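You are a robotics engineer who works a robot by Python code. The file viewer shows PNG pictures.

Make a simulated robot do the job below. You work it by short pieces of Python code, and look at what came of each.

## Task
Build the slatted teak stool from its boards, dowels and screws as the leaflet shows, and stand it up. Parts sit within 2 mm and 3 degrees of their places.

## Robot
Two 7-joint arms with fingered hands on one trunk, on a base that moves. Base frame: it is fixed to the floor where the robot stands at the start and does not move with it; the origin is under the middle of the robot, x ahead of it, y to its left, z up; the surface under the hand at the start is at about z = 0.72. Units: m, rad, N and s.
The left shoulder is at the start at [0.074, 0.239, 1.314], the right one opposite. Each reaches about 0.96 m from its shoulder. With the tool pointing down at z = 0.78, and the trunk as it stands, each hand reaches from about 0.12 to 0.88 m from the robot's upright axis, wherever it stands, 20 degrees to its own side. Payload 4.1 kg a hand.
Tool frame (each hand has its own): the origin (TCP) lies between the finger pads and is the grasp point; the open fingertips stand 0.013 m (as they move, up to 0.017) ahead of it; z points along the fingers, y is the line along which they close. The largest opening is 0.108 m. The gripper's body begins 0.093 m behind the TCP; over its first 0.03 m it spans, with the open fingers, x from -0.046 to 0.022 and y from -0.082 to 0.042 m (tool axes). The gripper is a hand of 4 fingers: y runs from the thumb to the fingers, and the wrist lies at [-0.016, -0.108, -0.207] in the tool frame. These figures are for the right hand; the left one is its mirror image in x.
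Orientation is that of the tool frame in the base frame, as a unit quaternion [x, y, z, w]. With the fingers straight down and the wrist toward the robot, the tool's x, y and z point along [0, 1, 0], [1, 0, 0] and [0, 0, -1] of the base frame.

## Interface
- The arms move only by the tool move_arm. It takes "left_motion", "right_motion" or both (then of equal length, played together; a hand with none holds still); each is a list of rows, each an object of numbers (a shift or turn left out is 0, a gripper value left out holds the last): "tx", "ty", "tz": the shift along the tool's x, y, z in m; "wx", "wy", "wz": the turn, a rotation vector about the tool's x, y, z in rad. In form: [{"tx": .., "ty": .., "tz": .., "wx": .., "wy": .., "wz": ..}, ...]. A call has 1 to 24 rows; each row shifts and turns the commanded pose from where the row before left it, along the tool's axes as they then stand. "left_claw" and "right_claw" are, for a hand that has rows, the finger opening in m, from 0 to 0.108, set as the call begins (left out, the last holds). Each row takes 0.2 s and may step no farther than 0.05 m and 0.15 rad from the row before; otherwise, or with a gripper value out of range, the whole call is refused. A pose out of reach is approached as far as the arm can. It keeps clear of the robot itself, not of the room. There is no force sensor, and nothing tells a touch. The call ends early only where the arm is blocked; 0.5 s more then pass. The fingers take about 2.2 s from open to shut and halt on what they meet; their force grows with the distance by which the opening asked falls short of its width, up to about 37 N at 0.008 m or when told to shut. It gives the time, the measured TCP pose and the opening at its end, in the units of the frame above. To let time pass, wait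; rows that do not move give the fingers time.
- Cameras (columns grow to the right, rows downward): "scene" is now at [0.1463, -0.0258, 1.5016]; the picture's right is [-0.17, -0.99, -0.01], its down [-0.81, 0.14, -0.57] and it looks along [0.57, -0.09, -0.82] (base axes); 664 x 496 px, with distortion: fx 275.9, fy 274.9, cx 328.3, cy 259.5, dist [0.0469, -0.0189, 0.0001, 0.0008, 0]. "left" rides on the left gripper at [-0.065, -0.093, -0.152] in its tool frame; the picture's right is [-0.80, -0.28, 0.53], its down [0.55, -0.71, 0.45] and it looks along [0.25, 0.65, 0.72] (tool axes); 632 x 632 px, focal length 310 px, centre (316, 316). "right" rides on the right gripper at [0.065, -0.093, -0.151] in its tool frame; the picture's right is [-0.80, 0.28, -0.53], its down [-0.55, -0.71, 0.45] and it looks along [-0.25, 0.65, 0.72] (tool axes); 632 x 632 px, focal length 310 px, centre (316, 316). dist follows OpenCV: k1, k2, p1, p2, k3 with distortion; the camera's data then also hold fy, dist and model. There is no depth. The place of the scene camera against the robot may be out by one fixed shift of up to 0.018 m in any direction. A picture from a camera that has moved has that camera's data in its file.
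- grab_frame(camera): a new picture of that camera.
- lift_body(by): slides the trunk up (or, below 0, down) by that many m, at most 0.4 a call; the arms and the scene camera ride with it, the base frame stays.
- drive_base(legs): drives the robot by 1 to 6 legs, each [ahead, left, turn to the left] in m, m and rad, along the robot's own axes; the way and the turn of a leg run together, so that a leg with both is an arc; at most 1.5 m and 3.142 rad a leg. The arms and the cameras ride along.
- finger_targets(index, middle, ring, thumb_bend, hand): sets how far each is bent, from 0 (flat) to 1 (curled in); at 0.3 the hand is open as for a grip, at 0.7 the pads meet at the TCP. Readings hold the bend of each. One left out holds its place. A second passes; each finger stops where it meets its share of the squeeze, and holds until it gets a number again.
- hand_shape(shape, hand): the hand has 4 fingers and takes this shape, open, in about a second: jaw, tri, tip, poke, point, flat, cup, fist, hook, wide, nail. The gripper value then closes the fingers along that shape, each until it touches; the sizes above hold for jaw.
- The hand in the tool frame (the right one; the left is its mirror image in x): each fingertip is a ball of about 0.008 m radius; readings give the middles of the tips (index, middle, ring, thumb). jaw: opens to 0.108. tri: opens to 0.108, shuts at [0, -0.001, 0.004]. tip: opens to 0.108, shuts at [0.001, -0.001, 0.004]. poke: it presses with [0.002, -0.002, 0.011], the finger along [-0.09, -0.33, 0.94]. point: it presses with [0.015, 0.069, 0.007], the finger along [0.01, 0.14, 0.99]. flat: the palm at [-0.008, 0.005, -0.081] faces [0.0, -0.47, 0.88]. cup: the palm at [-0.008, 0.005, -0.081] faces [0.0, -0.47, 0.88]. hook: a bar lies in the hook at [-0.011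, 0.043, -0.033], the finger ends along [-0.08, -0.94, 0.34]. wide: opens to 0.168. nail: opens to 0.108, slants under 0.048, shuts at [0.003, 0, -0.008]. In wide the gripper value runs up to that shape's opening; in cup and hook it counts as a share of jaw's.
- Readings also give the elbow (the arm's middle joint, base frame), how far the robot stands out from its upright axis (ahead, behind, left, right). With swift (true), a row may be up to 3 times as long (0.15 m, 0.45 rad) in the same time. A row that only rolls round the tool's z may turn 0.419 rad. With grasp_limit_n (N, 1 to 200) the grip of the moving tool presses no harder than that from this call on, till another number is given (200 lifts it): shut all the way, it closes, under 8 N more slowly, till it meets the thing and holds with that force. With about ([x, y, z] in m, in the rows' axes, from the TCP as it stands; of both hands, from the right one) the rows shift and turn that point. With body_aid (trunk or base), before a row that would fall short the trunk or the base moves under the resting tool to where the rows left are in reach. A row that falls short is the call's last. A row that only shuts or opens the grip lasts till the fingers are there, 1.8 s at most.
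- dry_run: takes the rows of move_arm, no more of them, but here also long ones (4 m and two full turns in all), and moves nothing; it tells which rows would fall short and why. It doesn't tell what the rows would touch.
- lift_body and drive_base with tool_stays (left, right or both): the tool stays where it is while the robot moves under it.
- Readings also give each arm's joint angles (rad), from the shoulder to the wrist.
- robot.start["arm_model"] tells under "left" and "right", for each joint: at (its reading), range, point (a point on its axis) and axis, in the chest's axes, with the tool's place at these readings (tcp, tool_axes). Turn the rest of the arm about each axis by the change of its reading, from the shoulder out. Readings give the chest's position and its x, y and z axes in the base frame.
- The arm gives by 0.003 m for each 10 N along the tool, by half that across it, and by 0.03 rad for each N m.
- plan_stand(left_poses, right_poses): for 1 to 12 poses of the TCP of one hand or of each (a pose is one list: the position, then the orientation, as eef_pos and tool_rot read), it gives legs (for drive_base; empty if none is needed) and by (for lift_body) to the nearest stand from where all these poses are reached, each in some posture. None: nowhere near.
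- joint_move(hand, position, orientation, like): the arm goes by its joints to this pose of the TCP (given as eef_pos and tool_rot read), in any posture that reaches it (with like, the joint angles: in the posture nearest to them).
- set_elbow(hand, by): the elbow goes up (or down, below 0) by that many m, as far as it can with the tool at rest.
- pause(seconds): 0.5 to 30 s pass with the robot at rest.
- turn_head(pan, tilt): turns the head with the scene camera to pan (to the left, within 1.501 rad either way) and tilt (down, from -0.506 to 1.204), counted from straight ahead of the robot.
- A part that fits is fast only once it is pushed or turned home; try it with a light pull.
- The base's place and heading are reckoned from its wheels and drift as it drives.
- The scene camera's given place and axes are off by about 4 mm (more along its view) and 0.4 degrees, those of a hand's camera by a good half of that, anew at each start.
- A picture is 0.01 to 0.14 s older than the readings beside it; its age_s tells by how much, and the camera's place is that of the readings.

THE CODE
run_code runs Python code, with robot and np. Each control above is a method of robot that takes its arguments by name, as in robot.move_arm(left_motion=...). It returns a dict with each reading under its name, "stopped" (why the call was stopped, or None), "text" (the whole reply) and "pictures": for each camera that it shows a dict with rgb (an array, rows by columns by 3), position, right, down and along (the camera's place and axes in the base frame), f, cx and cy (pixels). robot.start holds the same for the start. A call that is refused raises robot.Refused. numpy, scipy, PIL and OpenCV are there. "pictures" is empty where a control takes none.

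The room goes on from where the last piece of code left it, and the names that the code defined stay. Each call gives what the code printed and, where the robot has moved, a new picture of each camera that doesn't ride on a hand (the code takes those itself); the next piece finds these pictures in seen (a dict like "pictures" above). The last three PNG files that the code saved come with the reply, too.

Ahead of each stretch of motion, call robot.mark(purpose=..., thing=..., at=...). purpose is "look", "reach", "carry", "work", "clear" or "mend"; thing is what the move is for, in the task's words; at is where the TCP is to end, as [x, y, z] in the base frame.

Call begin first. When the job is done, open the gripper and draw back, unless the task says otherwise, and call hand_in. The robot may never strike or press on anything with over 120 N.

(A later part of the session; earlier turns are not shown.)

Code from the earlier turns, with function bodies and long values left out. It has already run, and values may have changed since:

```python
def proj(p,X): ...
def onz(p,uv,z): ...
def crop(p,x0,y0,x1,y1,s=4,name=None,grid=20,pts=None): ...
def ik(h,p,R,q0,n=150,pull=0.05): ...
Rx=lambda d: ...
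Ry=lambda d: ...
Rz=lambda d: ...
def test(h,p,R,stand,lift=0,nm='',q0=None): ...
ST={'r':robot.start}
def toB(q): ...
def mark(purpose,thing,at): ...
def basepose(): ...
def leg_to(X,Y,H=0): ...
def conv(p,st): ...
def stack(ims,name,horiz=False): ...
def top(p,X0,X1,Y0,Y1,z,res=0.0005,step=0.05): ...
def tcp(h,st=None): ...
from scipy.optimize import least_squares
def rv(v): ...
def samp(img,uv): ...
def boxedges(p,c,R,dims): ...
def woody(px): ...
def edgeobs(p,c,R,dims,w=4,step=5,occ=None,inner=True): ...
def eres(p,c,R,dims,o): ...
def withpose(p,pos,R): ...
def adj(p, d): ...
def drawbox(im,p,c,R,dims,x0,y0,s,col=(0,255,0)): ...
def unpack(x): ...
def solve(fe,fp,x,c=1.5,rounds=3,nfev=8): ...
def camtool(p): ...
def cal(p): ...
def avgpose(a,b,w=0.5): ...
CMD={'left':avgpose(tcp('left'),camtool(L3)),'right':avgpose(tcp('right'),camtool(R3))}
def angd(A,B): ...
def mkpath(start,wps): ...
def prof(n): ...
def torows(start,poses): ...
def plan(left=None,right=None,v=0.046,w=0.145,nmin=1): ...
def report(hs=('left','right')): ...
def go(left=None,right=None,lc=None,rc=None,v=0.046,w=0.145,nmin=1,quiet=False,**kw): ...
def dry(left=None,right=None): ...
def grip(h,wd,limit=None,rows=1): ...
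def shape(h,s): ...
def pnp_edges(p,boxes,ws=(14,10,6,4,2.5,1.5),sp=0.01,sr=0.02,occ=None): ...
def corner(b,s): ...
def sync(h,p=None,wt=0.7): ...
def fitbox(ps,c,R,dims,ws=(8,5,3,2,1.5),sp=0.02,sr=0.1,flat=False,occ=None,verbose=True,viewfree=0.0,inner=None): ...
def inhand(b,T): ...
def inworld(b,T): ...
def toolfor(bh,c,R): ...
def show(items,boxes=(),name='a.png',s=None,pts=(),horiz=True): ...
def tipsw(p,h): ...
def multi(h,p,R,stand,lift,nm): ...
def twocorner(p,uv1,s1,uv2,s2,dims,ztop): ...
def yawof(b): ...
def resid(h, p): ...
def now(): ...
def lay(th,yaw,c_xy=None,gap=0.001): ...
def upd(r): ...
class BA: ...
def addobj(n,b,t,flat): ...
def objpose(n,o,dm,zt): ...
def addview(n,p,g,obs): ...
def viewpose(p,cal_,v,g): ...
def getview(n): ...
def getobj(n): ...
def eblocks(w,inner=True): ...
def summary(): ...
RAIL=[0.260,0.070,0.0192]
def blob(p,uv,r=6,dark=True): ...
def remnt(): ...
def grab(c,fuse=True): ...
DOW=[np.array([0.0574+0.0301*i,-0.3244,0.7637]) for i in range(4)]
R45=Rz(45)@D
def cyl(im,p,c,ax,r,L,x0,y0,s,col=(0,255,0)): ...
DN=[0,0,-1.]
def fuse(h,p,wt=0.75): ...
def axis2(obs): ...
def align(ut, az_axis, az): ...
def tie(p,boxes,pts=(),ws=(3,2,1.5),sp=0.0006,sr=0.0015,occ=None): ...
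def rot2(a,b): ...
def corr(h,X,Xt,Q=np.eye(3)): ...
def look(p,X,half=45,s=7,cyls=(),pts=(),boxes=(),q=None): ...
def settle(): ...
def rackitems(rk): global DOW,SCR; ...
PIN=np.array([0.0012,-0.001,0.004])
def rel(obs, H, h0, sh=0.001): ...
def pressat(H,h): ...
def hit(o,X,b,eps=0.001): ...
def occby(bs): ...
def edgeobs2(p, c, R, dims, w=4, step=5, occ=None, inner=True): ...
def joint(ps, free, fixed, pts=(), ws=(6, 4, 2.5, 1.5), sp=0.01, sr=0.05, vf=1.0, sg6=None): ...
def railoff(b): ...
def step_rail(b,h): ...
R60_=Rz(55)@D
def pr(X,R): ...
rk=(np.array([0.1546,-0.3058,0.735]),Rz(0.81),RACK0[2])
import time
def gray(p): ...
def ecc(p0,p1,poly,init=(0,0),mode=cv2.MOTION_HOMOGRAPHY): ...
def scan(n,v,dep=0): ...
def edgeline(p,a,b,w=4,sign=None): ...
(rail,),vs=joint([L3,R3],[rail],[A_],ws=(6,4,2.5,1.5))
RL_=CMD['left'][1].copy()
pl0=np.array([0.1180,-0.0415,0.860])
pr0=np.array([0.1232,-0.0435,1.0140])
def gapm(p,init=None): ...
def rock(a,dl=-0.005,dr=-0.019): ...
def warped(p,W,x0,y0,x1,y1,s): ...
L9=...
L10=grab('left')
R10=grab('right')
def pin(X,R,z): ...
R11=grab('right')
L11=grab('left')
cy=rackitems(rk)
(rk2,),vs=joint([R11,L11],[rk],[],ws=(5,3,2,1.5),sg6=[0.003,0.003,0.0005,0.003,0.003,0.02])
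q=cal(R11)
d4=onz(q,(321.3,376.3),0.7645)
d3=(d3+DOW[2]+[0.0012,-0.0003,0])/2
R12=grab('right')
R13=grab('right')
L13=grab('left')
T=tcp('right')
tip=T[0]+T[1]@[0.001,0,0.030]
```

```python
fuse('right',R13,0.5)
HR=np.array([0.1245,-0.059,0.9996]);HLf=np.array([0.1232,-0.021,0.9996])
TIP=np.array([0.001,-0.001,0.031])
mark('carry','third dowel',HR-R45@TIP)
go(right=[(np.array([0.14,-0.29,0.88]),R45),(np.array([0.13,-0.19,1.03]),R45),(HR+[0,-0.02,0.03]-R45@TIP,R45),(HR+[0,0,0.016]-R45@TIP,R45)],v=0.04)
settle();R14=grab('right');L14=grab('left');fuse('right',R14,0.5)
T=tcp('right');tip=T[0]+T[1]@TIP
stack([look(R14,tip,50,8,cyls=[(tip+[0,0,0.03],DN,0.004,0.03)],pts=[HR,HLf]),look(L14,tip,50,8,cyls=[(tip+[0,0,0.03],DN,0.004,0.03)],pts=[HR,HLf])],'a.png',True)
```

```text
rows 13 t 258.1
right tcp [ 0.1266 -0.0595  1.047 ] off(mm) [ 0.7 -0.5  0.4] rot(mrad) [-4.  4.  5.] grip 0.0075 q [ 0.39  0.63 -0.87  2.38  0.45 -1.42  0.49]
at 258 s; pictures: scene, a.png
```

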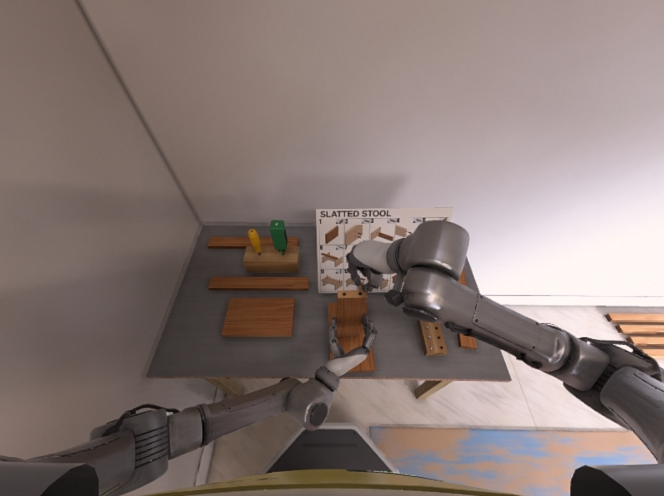

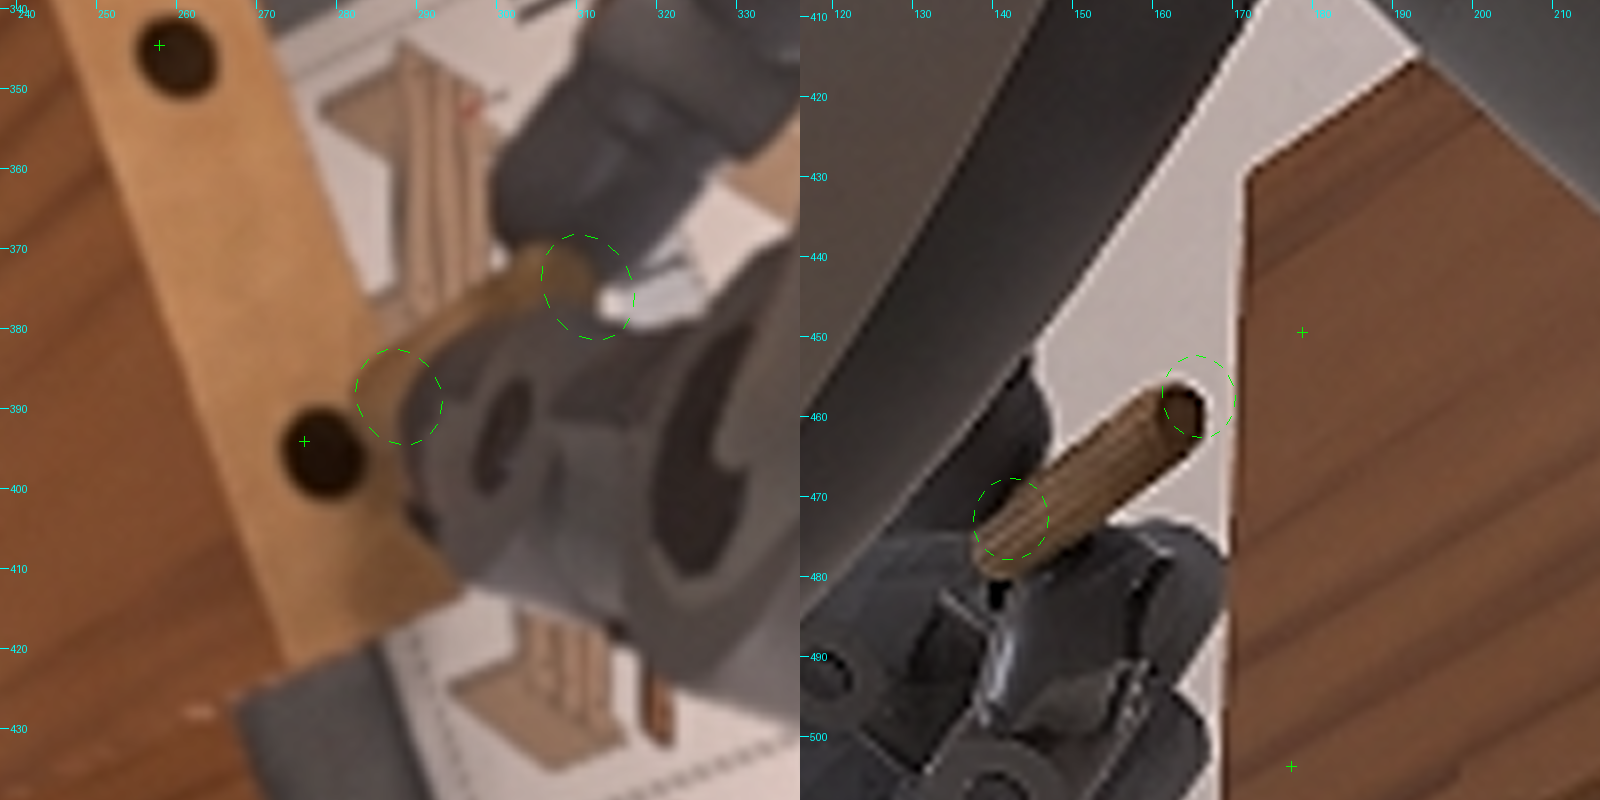

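```python
def fitrail(Rp,Lp,rail,uvs,extra=()):
    qs=cal(Rp);hs=lambda b:[b[0]+b[1]@[0.13,-0.019,0],b[0]+b[1]@[0.13,0.019,0]]
    b=rail
    (b,),vs=joint([Rp,Lp],[b],[],ws=(6,4,2.5,1.5))
    return b,vs,hs(b)
rail=(rail[0]+[0.001,-0.001,-0.0012],rail[1],RAIL)
rail,vs,hs=fitrail(R14,L14,rail,None)
bl=[blob(R14,(278.3,395.5),9)[0],blob(R14,(260,346),9)[0]]
print(hs,[np.round(proj(vs[0],h)-b,2) for h,b in zip(hs,bl)],rail)
def enh(p,x0,y0,x1,y1,s,g=0.7,k=300):
    a=p['rgb'].astype(float);a=np.clip((a/255)**g*k,0,255).astype(np.uint8);return crop(a,x0,y0,x1,y1,s,grid=5)
stack([enh(R14,270,360,320,405,16),enh(L14,130,445,180,490,16)],'a.png',True)
stack([look(R14,hs[0],70,5.5,boxes=[rail],pts=hs,q=vs[0]),look(L14,hs[0]+[0,0.02,-0.02],70,5.5,boxes=[rail],pts=hs,q=vs[1])],'b.png',True)
```

```text
joint shift [ 1.1 -0.8  0.7] turn [ 0.19 -0.25 -0.  ] sd [0.48 0.47 0.49] [0.06 0.08 0.12] [(0, 0, 74, 0.3), (1, 0, 225, 0.14)] []
[array([ 0.1269, -0.0602,  1.0003]), array([ 0.1254, -0.0222,  1.0003])] [array([-1.22, -0.16]), array([-0.07,  0.33])] (array([ 0.1269, -0.0411,  0.8703]), array([[-0.0061, -0.0375, -0.9993],
       [-0.0011,  0.9993, -0.0375],
       [ 1.    ,  0.0009, -0.0062]]), [0.26, 0.07, 0.0192])
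at 258 s; pictures: a.png, b.png
```

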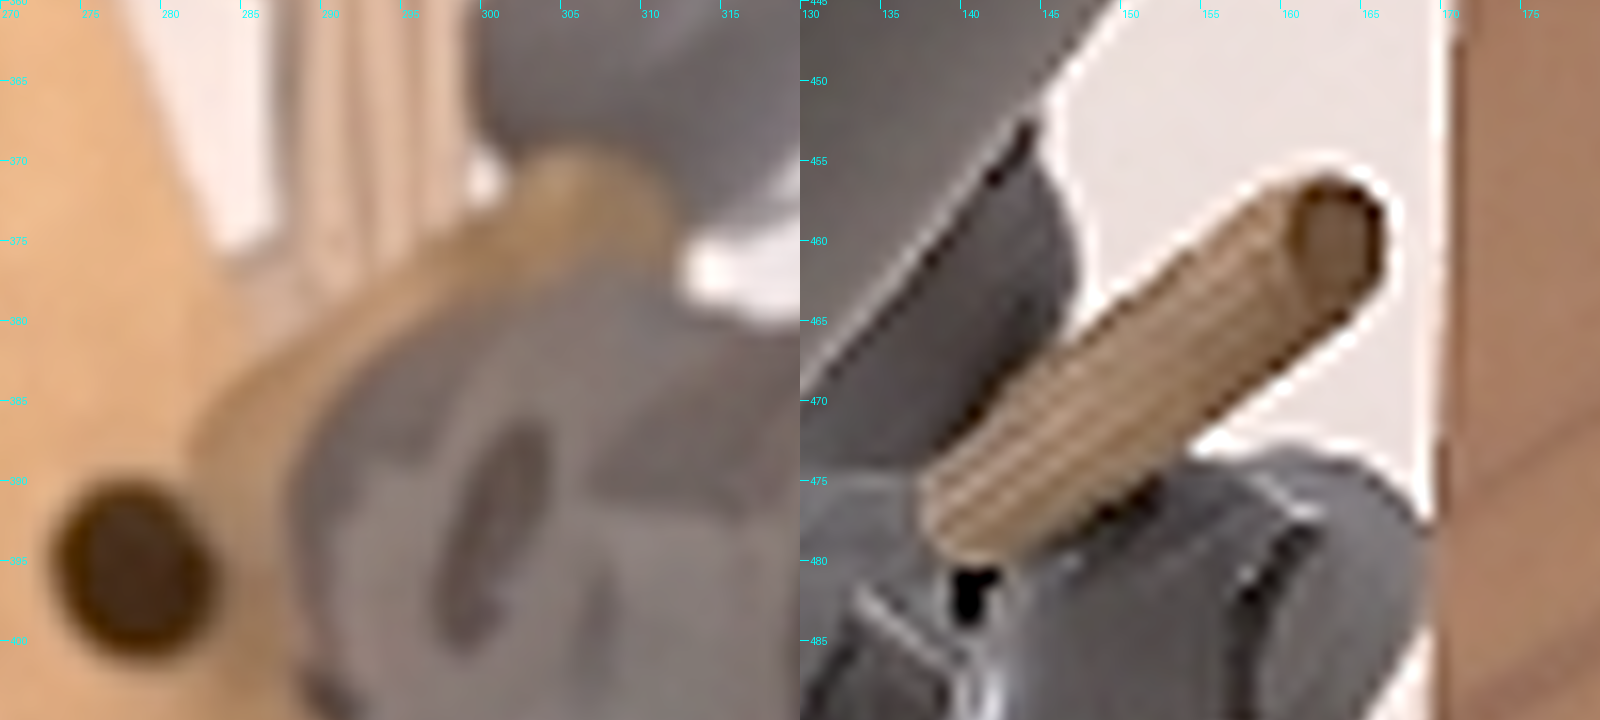

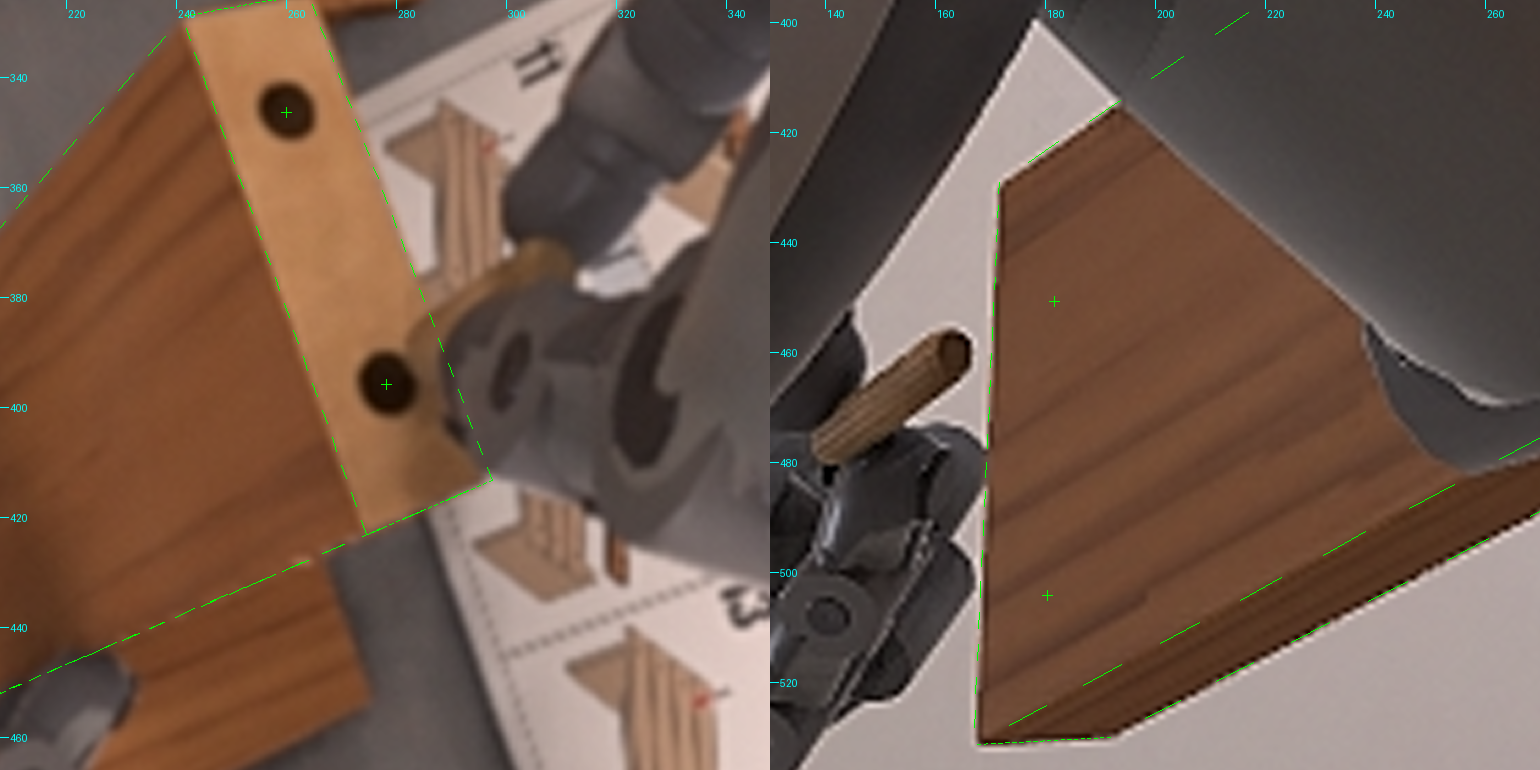

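```python
from scipy.spatial import ConvexHull
def ringpts(tip,u,prof):
    u=u/np.linalg.norm(u);a=np.cross(u,[1,0.1,0]);a/=np.linalg.norm(a);b=np.cross(u,a);th=np.linspace(0,2*np.pi,48,endpoint=False)
    return np.concatenate([tip+u*s+r*(np.outer(np.cos(th),a)+np.outer(np.sin(th),b)) for s,r in prof])
DPROF=[(0,0.0029),(0.0013,0.004),(0.0287,0.004),(0.03,0.0029)]
def hulld(q,X,uv):
    h=ConvexHull(proj(q,X));return (np.array(uv,float)@h.equations[:,:2].T+h.equations[:,2]).max(1)
def fitdowel(obs,tip0,ends=(),prof=DPROF):
    U=lambda x:np.array([x[3],x[4],1.])/np.sqrt(1+x[3]**2+x[4]**2)
    f=lambda x:np.concatenate([hulld(q,ringpts(tip0+x[:3],U(x),prof),uv)/0.4 for q,uv in obs]+[(proj(q,tip0+x[:3]+U(x)*s)-uv)/0.3 for q,s,uv in ends]+[x[:3]/0.004,x[3:]/0.15])
    s=least_squares(f,np.zeros(5),x_scale=[1e-3]*3+[0.03]*2,loss='soft_l1');x=s.x;sd=np.sqrt(np.diag(np.linalg.inv(s.jac.T@s.jac)))
    print('tip',np.round(tip0+x[:3],4),'lean deg',np.round(np.degrees(x[3:]),1),'sd',np.round(sd[:3]*1e3,2),np.round(np.degrees(sd[3:]),1),'res',np.round(s.fun[:-5]*0.4,1))
    return tip0+x[:3],U(x)
tp,u=fitdowel([(vs[0],[(281.6,388),(284,384),(290,380),(295,376.3),(300,373),(303,370),(306,369),(310,370.8),(312,375)]),(vs[1],[(137.5,477),(140.5,480.2),(141.5,471),(147,466.8),(154,461),(159,457.2),(163,455.9),(166.6,460),(165,464.3),(160,467.8),(155,471.7)])],tip,[(vs[1],0,(163.6,459.8))])
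Hh=onz(vs[0],(278.3,395.6),hs[0][2]);print('hole',Hh,hs[0],'tip-hole',(tp-Hh)*1e3)
T=camtool(R14);print('in hand',T[1].T@(tp-T[0]),T[1].T@u,ST['r']['right_fingertips'])
```

```text
tip [ 0.1232 -0.0601  1.0173] lean deg [1.3 2.4] sd [0.27 0.18 0.3 ] [0.9 0.6] res [-1.  -0.  -0.2 -0.1 -0.3  0.4  0.2 -0.3 -1.1 -0.3 -0.5 -0.8 -0.8 -0.4 -0.4 -0.5 -0.6 -0.5 -0.6 -0.4  0.1 -0.3]
hole [ 0.127  -0.06    1.0003] [ 0.1269 -0.0602  1.0003] tip-hole [-3.7205 -0.1247 16.9846]
in hand [ 0.0014 -0.0026  0.0291] [ 0.0123  0.0424 -0.999 ] [[0.0022, 0.0092, 0.0041], [-0.0088, -0.002, -0.0561], [-0.0271, -0.0075, -0.0652], [0.0005, -0.0126, 0.0023]]
at 258 s; pictures: none, as the robot has not moved
```

```python
up=np.array([0,0,1.])
Q=rot2(u*0.85+up*0.15,up)
def tocmd(X,vq,Rp):  # a point measured in the tied view, put in the frame of the commanded pose
    T=camtool(cal(Rp)) if False else None
    return X
P1=corr('right',tp,Hh+[0,0,0.004],Q)
go(right=[P1],nmin=4)
settle();R15=grab('right');L15=grab('left')
rail,vs,hs=fitrail(R15,L15,rail,None)
tp1=Hh+[0,0,0.004]
stack([look(R15,tp1,28,14,cyls=[(tp1+[0,0,0.03],DN,0.004,0.03)],pts=hs,q=vs[0]),look(L15,tp1+[0,0,0.015],28,14,cyls=[(tp1+[0,0,0.03],DN,0.004,0.03)],q=vs[1])],'a.png',True)
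```

```text
rows 4 t 259.4
right tcp [ 0.1291 -0.0596  1.0333] off(mm) [ 0.   0.4 -0.3] rot(mrad) [-4.  2.  3.] grip 0.0079 q [ 0.35  0.63 -0.86  2.35  0.43 -1.33  0.47]
joint shift [-0.8 -0.5 -0.3] turn [0.05 0.12 0.09] sd [0.48 0.47 0.48] [0.06 0.07 0.12] [(0, 0, 77, 0.29), (1, 0, 230, 0.13)] []
at 259 s; pictures: scene, a.png
```

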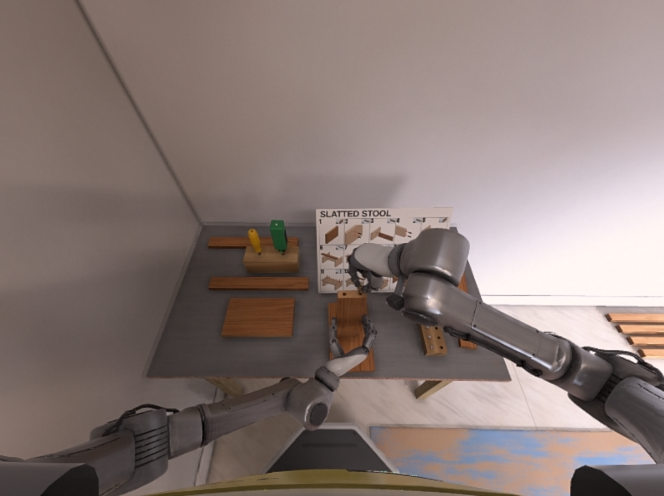

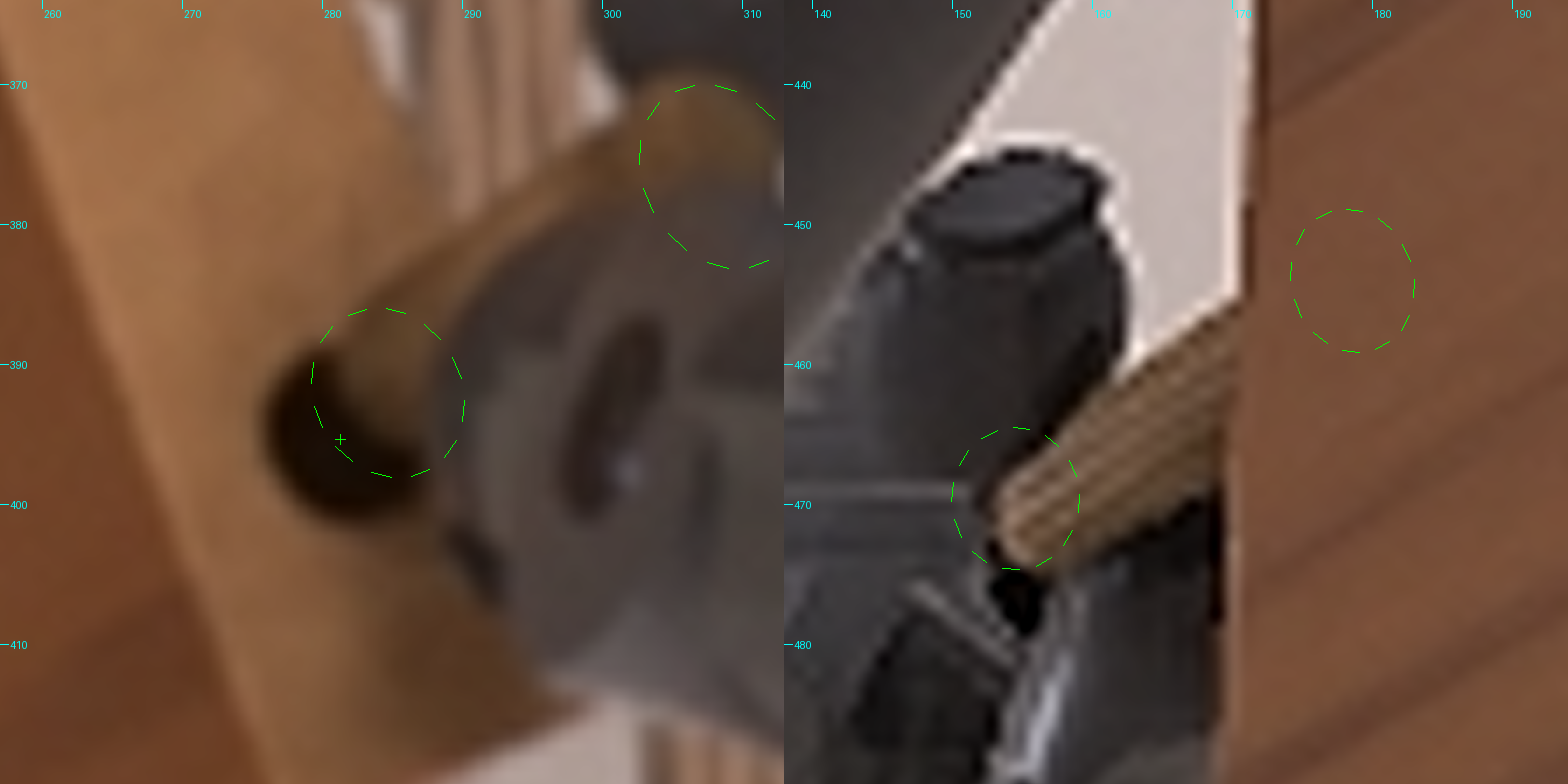

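```python
DPROF=[(0,0.0027),(0.0013,0.0038),(0.0287,0.0038),(0.03,0.0027)]
tp,u=fitdowel([(vs[0],[(281,389),(282.2,393),(285,395.8),(287,396.4),(284,384),(290,379.8),(295,376),(300,372.7),(303,369.8),(306,368.8),(310,370.3),(312.3,375)]),(vs[1],[(153,471),(156,474.4),(156.5,465.8),(162,461),(166,458.2),(170,455.4),(162,472.7),(168,469)])],tp1,prof=DPROF)
Hh=onz(vs[0],(281.5,395.1),hs[0][2]);print('hole',Hh,hs[0],'tip-hole',(tp-Hh)*1e3)
T=camtool(R15);print('in hand',T[1].T@(tp-T[0]),T[1].T@u,ST['r']['right_fingertips'])
```

```text
tip [ 0.1279 -0.0594  1.0036] lean deg [0.2 1.9] sd [0.31 0.21 0.27] [0.8 0.6] res [-0.2 -0.4 -0.   0.2  0.5  0.2  0.2 -0.3  0.2  0.1  0.2 -0.3 -0.1 -0.7 -0.4  0.4  0.3  0.3 -0.2  0.1]
hole [ 0.1265 -0.0606  1.    ] [ 0.1264 -0.0608  1.    ] tip-hole [1.3601 1.2202 3.6646]
in hand [ 0.0008 -0.0013  0.0294] [ 0.03    0.0595 -0.9978] [[0.0022, 0.0092, 0.0041], [-0.0088, -0.002, -0.0561], [-0.0271, -0.0075, -0.0652], [0.0006, -0.0121, 0.0025]]
at 259 s; pictures: none, as the robot has not moved
```

```python
Q=rot2(u*0.6+up*0.4,up)
tgt=tp+0.9*np.r_[(Hh-tp)[:2],0]
P1=corr('right',tp,tgt+[0,0,-0.0015],Q);P2=corr('right',tp,tgt+[0,0,-0.0095],Q)
go(right=[P1],nmin=2,quiet=True);go(right=[P2],nmin=4)
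settle();R16=grab('right');L16=grab('left');print(ST['r']['right_fingertips'])
stack([look(R16,Hh,28,14,pts=hs),look(L16,Hh+[0,0,0.015],28,14)],'b.png',True)
```

```text
rows 4 t 261.6
right tcp [ 0.1298 -0.0622  1.025 ] off(mm) [ 1.9 -0.5  0.9] rot(mrad) [-2. -4.  0.] grip 0.0082 q [ 0.32  0.64 -0.86  2.33  0.41 -1.29  0.45]
[[0.0022, 0.0092, 0.0041], [-0.0088, -0.002, -0.0561], [-0.0271, -0.0075, -0.0652], [0.0006, -0.0121, 0.0025]]
at 262 s; pictures: scene, b.png
```

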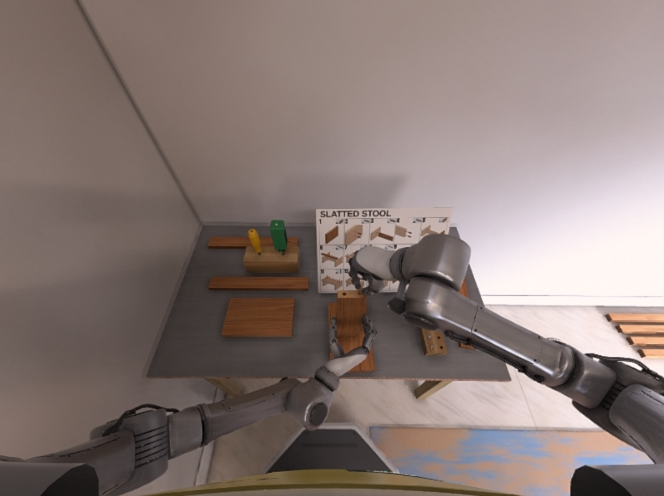

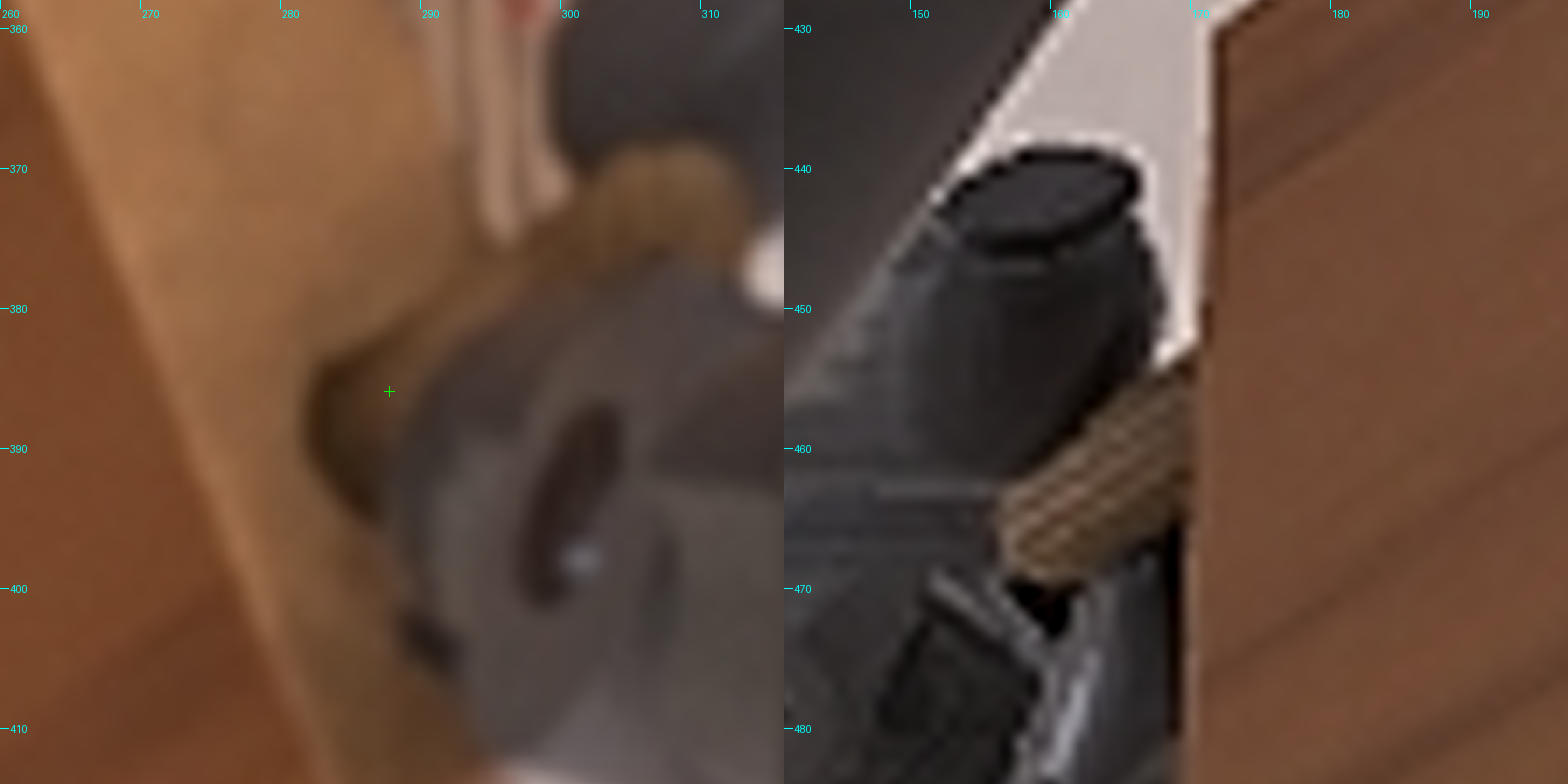

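```python
rail,vs,hs=fitrail(R16,L16,rail,None)
tp,u=fitdowel([(vs[0],[(286,382),(290,379),(295,375.3),(300,372),(304,368.8),(308,367.8),(312,370),(313.6,374.5)]),(vs[1],[(156.3,466),(159.5,469.5),(159.8,460.8),(165,456),(169.5,452.6),(165,467.6),(169,465)])],Hh+[0,0,-0.003],prof=DPROF)
print('hole',hs[0],'tip-hole',(tp-hs[0])*1e3,'top-hole',(tp+u*0.03-hs[0])*1e3)
T=camtool(R16);print('in hand',T[1].T@(tp-T[0]),T[1].T@u)
stack([enh(R16,270,360,320,405,16),enh(L16,140,435,190,480,16)],'a.png',True)
```

```text
joint shift [ 0.5 -0.3  0.4] turn [-0.01  0.08 -0.1 ] sd [0.47 0.46 0.47] [0.06 0.07 0.12] [(0, 0, 80, 0.26), (1, 0, 230, 0.15)] []
tip [ 0.1251 -0.0611  0.9978] lean deg [4.4 0.9] sd [0.69 0.3  0.24] [1.7 0.8] res [-0.   0.   0.1 -0.1  0.1  0.   0.2 -0.1  0.1 -0.3 -0.5  0.1 -0.  -0.4 -0. ]
hole [ 0.127  -0.0611  1.0004] tip-hole [-1.8875 -0.0474 -2.6233] top-hole [ 0.4311  0.4294 27.2832]
in hand [ 0.0035 -0.0033  0.0276] [-0.0253  0.1187 -0.9926]
at 262 s; pictures: a.png
```

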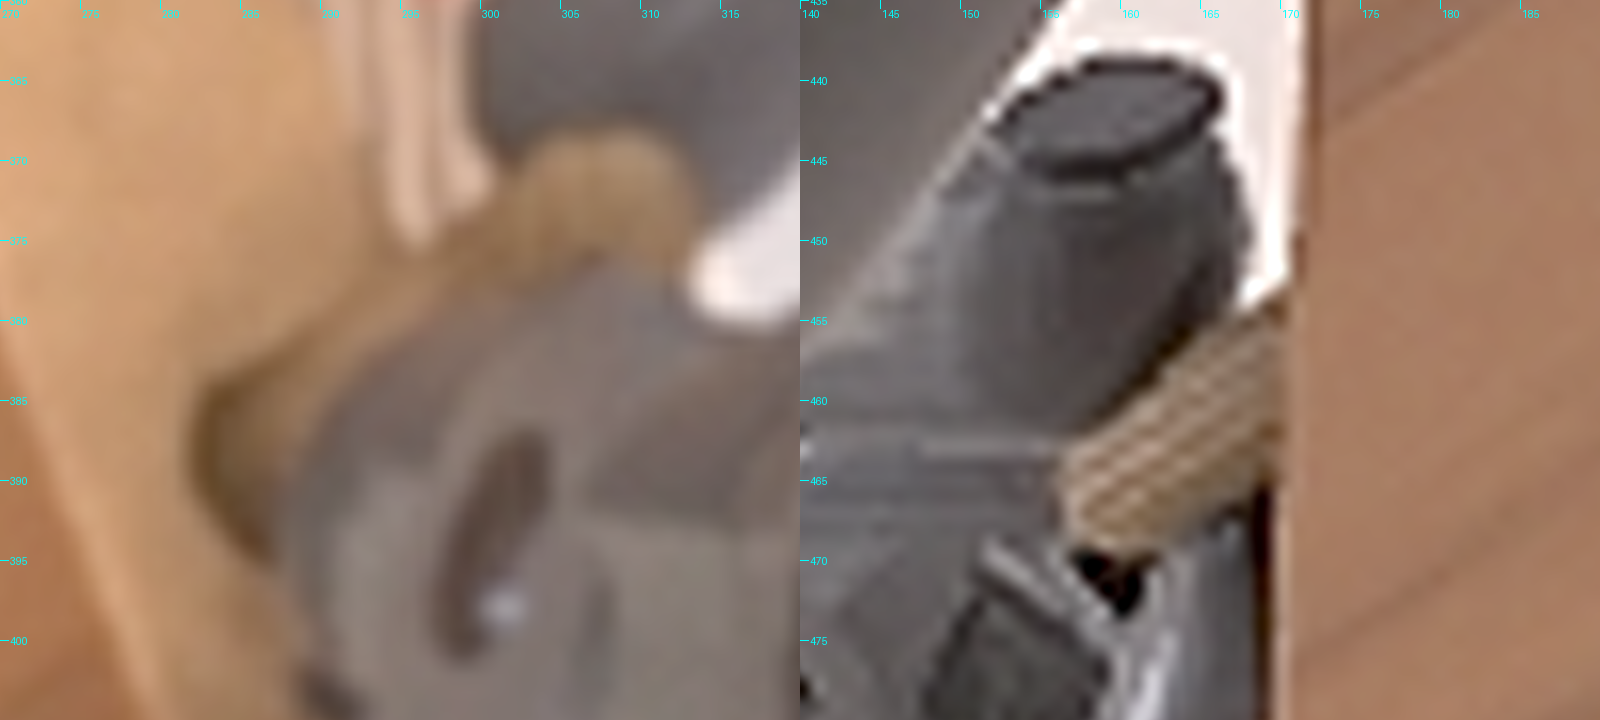

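```python
mark('work','third dowel: press home',hs[0]+[0,0,0.02])
p,R=CMD['right']
go(right=[(p+[-0.0007,0,-0.005],R)],nmin=4,grasp_limit_n=6)
settle();R17=grab('right');L17=grab('left');print(ST['r']['right_fingertips'])
stack([enh(R17,270,360,320,405,16),enh(L17,140,435,190,480,16)],'b.png',True)
```

```text
rows 4 t 262.9
right tcp [ 0.1282 -0.0618  1.0193] off(mm) [ 1.1 -0.2  0.2] rot(mrad) [-2. -4. -2.] grip 0.006 q [ 0.31  0.64 -0.86  2.33  0.4  -1.28  0.45]
[[0.002, 0.0079, 0.0037], [-0.0088, -0.0022, -0.062], [-0.0266, -0.0054, -0.0703], [0.0009, -0.0111, 0.0033]]
at 263 s; pictures: scene, b.png
```

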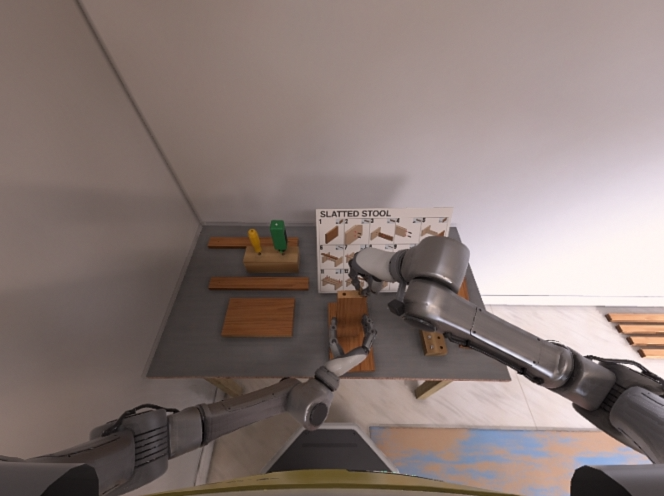

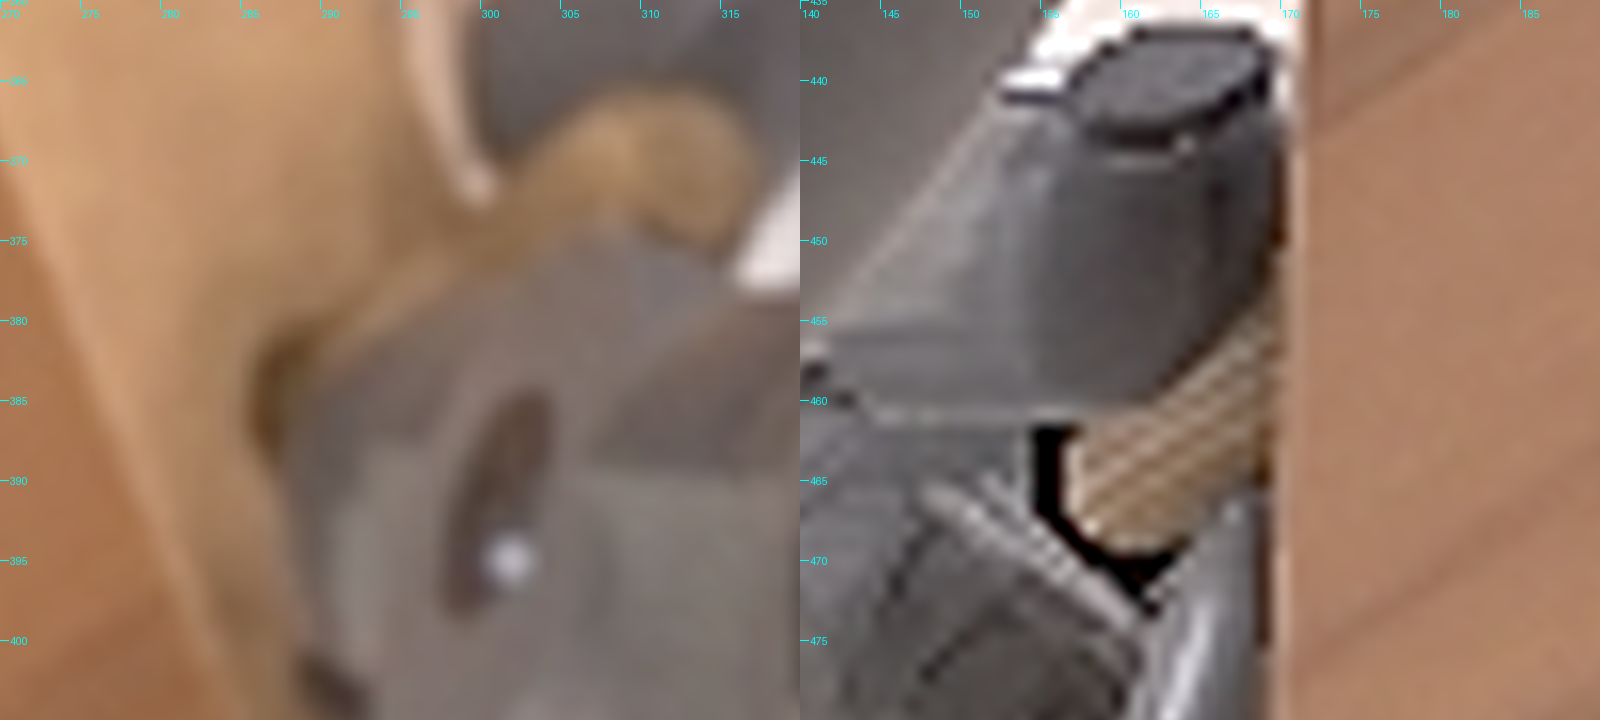

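```python
VP=np.array([0.0016,-0.0015,0.0135])
fuse('right',R17,0.6)
q=cal(R17);Tt=camtool(R17)
hole=onz(q,(290.8,385.0),1.0003);topd=onz(q,(312.3,370.7),1.0267);print(hole,topd)
def incmd(h,X,p): T=camtool(p); return CMD[h][0]+CMD[h][1]@(T[1].T@(X-T[0]))
Dt=(topd+np.r_[hs[0][:2],1.0267])/2;print(Dt,incmd('right',topd,R17))
go(right=[(CMD['right'][0]+[0,0,0.001],CMD['right'][1])],rc=0.018,nmin=2,quiet=True)
go(right=[pr(Dt+[0,0,0.003],R45)],nmin=4,quiet=True)
grip('right',0.0,limit=200)
settle();R18=grab('right');L18=grab('left');report(['right'])
T=camtool(R18);V=T[0]+T[1]@VP;print('V',V)
stack([look(R18,Dt,28,14,pts=[Dt,V]),look(L18,Dt,28,14,pts=[Dt,V])],'a.png',True)
```

```text
[ 0.1236 -0.0606  1.0003] [ 0.1229 -0.0613  1.0267]
[ 0.1249 -0.0612  1.0267] [ 0.1226 -0.0614  1.0264]
right grip 0.0 bend [0.7, 0.93, 0.95, 0.7] tips [[0.0014, 0.0065, 0.0042], [-0.009, -0.0044, -0.0501], [-0.0268, -0.008, -0.06], [0.0016, -0.0057, 0.0031]]
right tcp [ 0.1267 -0.0609  1.043 ] off(mm) [-0.4  0.4 -0.2] rot(mrad) [ 8.  3. -3.] grip 0.0 q [ 0.38  0.62 -0.86  2.37  0.45 -1.4   0.49]
V [ 0.1252 -0.0599  1.0296]
at 267 s; pictures: scene, a.png
```

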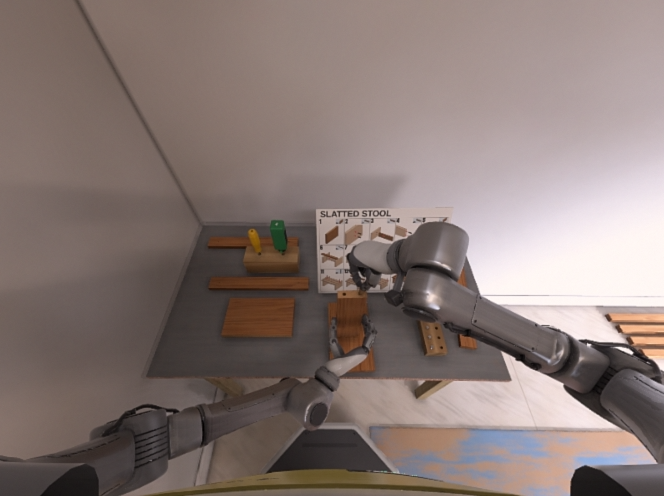

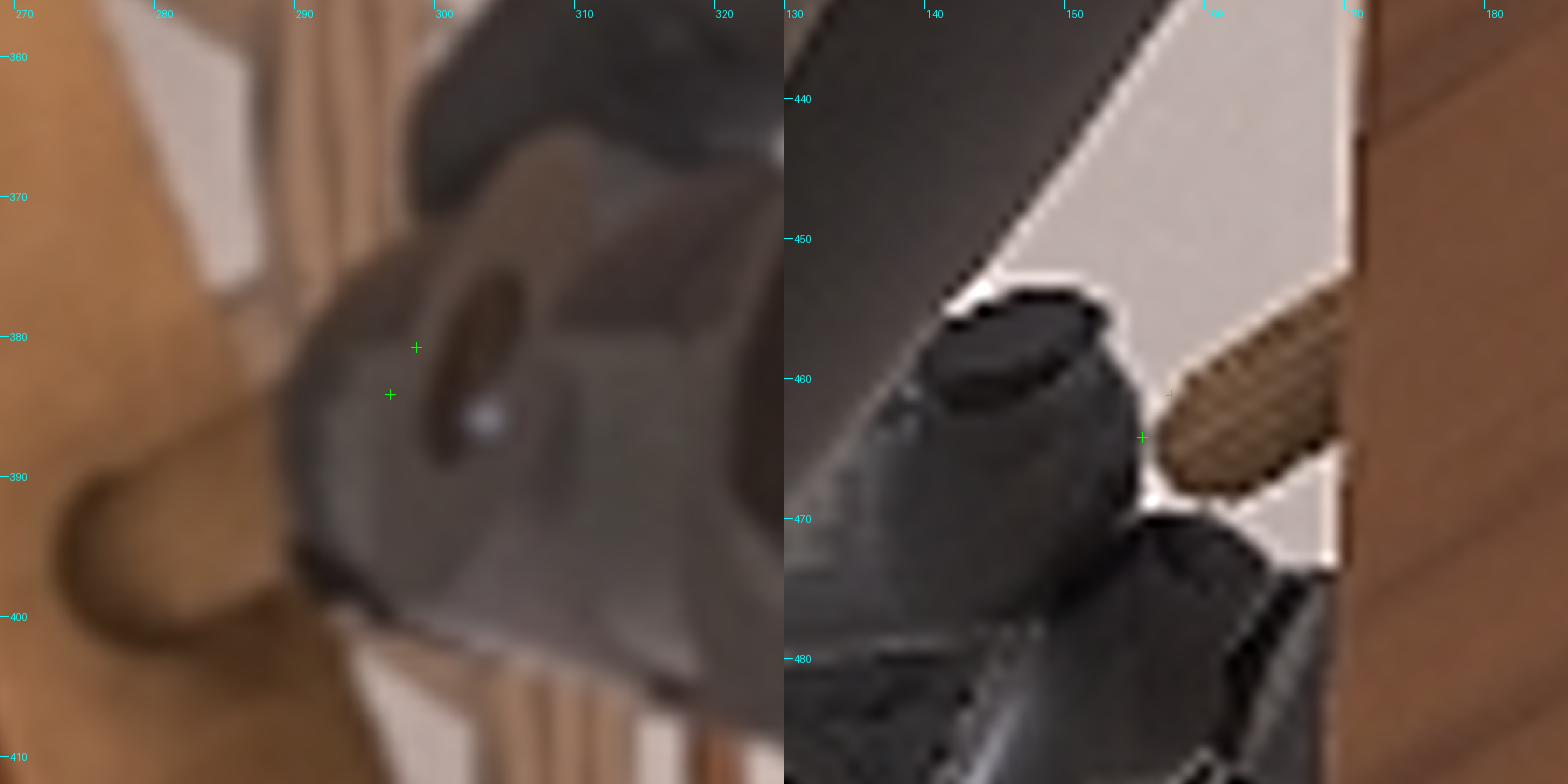

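```python
rail,vs,hs=fitrail(R18,L18,rail,None)
hole=onz(cal(R18),(278.8,396.0),hs[0][2]);print(hs[0],hole,'V',V)
dv=(hs[0]+hole)/2-V;dv[2]=0;print(dv)
P0=CMD['right'][0]+dv
go(right=[(P0+[0,0,-0.003],R45),(P0+[0,0,-0.022],R45)],v=0.005)
settle();R19=grab('right');L19=grab('left');print(ST['r']['right_fingertips'])
stack([look(R19,hs[0]+[0,0,0.01],28,14,pts=hs),look(L19,Dt,28,14)],'b.png',True)
```

```text
joint shift [-0.3  0.3  0.3] turn [-0.01 -0.12  0.08] sd [0.48 0.47 0.49] [0.06 0.07 0.12] [(0, 0, 77, 0.33), (1, 0, 228, 0.13)] []
[ 0.1264 -0.0607  1.0007] [ 0.1249 -0.0617  1.0007] V [ 0.1252 -0.0599  1.0296]
[ 0.0005 -0.0013  0.    ]
rows 6 t 269.1
right tcp [ 0.1278 -0.0629  1.0287] off(mm) [ 0.2 -0.4  7.5] rot(mrad) [12. -3. -3.] grip 0.0 q [ 0.35  0.63 -0.87  2.34  0.43 -1.35  0.47]
[[0.0021, 0.0091, 0.0056], [-0.0096, -0.0037, -0.0583], [-0.027, -0.0069, -0.0658], [0.0026, -0.0004, 0.0018]]
at 269 s; pictures: scene, b.png
```

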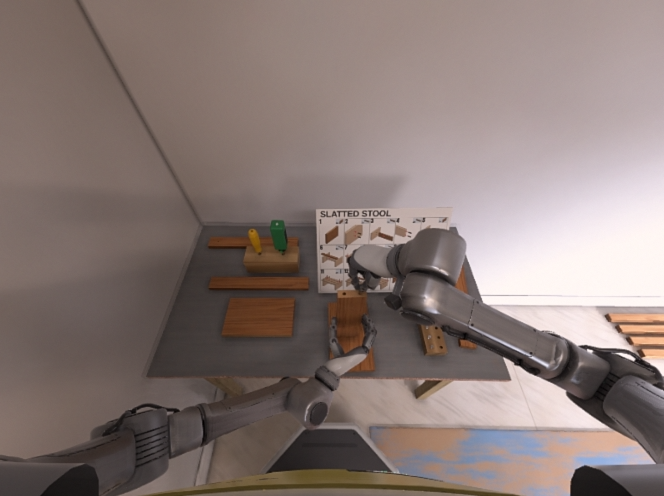

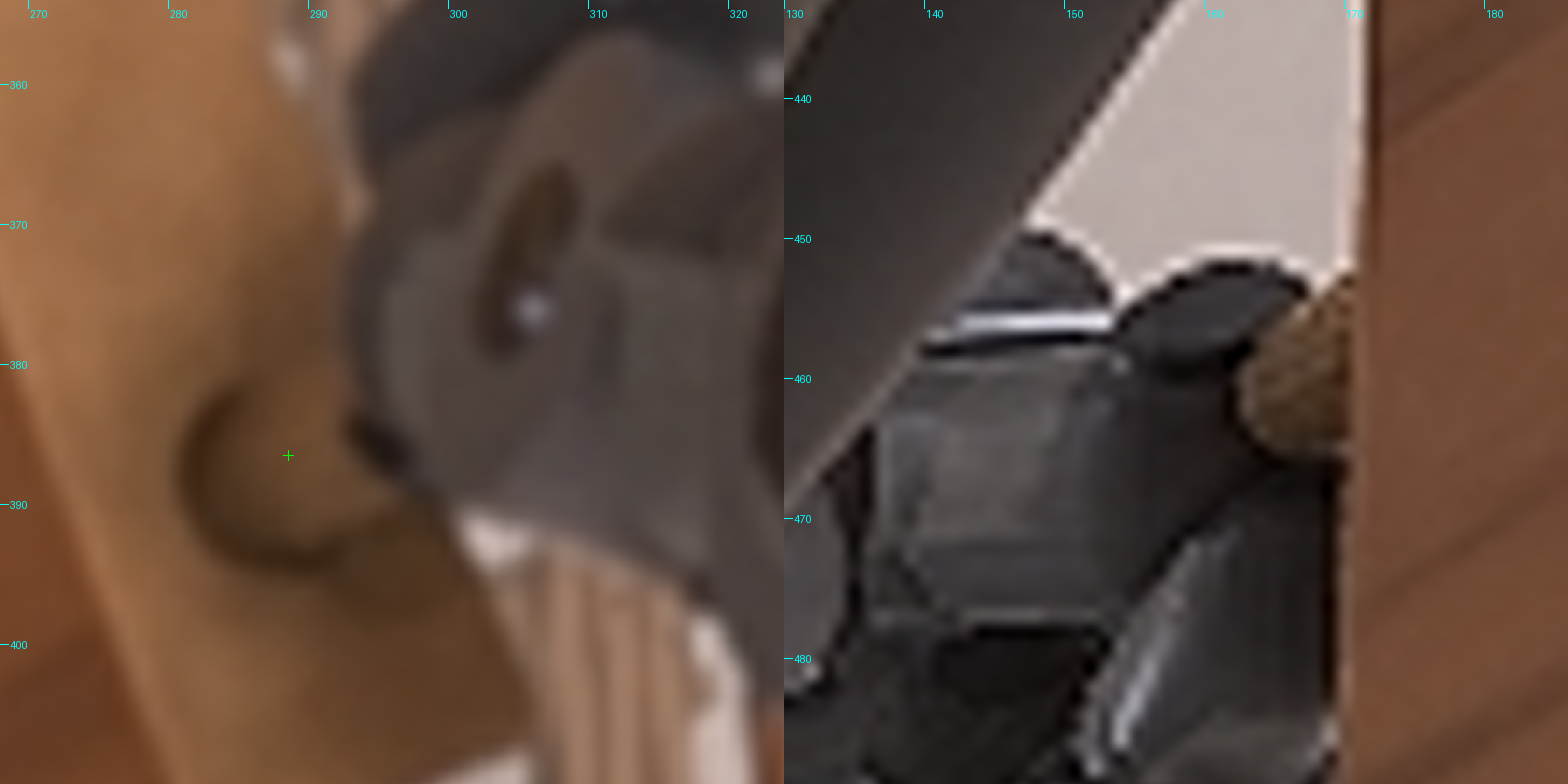

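```python
go(right=[(P0+[0,0,-0.032],R45)],v=0.004)
settle();R20=grab('right');L20=grab('left');print(ST['r']['right_fingertips'],ST['r']['right_bend'])
stack([look(R20,hs[0]+[0,0,0.01],28,14,pts=hs),look(L20,Dt,28,14)],'a.png',True)
```

```text
rows 3 t 270.2
right tcp [ 0.13   -0.0615  1.0243] off(mm) [ 2.4  1.  13.1] rot(mrad) [13. -5. -3.] grip 0.0 q [ 0.35  0.62 -0.87  2.32  0.42 -1.34  0.46]
[[0.0012, 0.0091, 0.0053], [-0.0088, -0.0038, -0.0552], [-0.0276, -0.0063, -0.0632], [0.0018, -0.0013, 0.0023]] [0.65, 0.95, 0.97, 0.71]
at 270 s; pictures: scene, a.png
```

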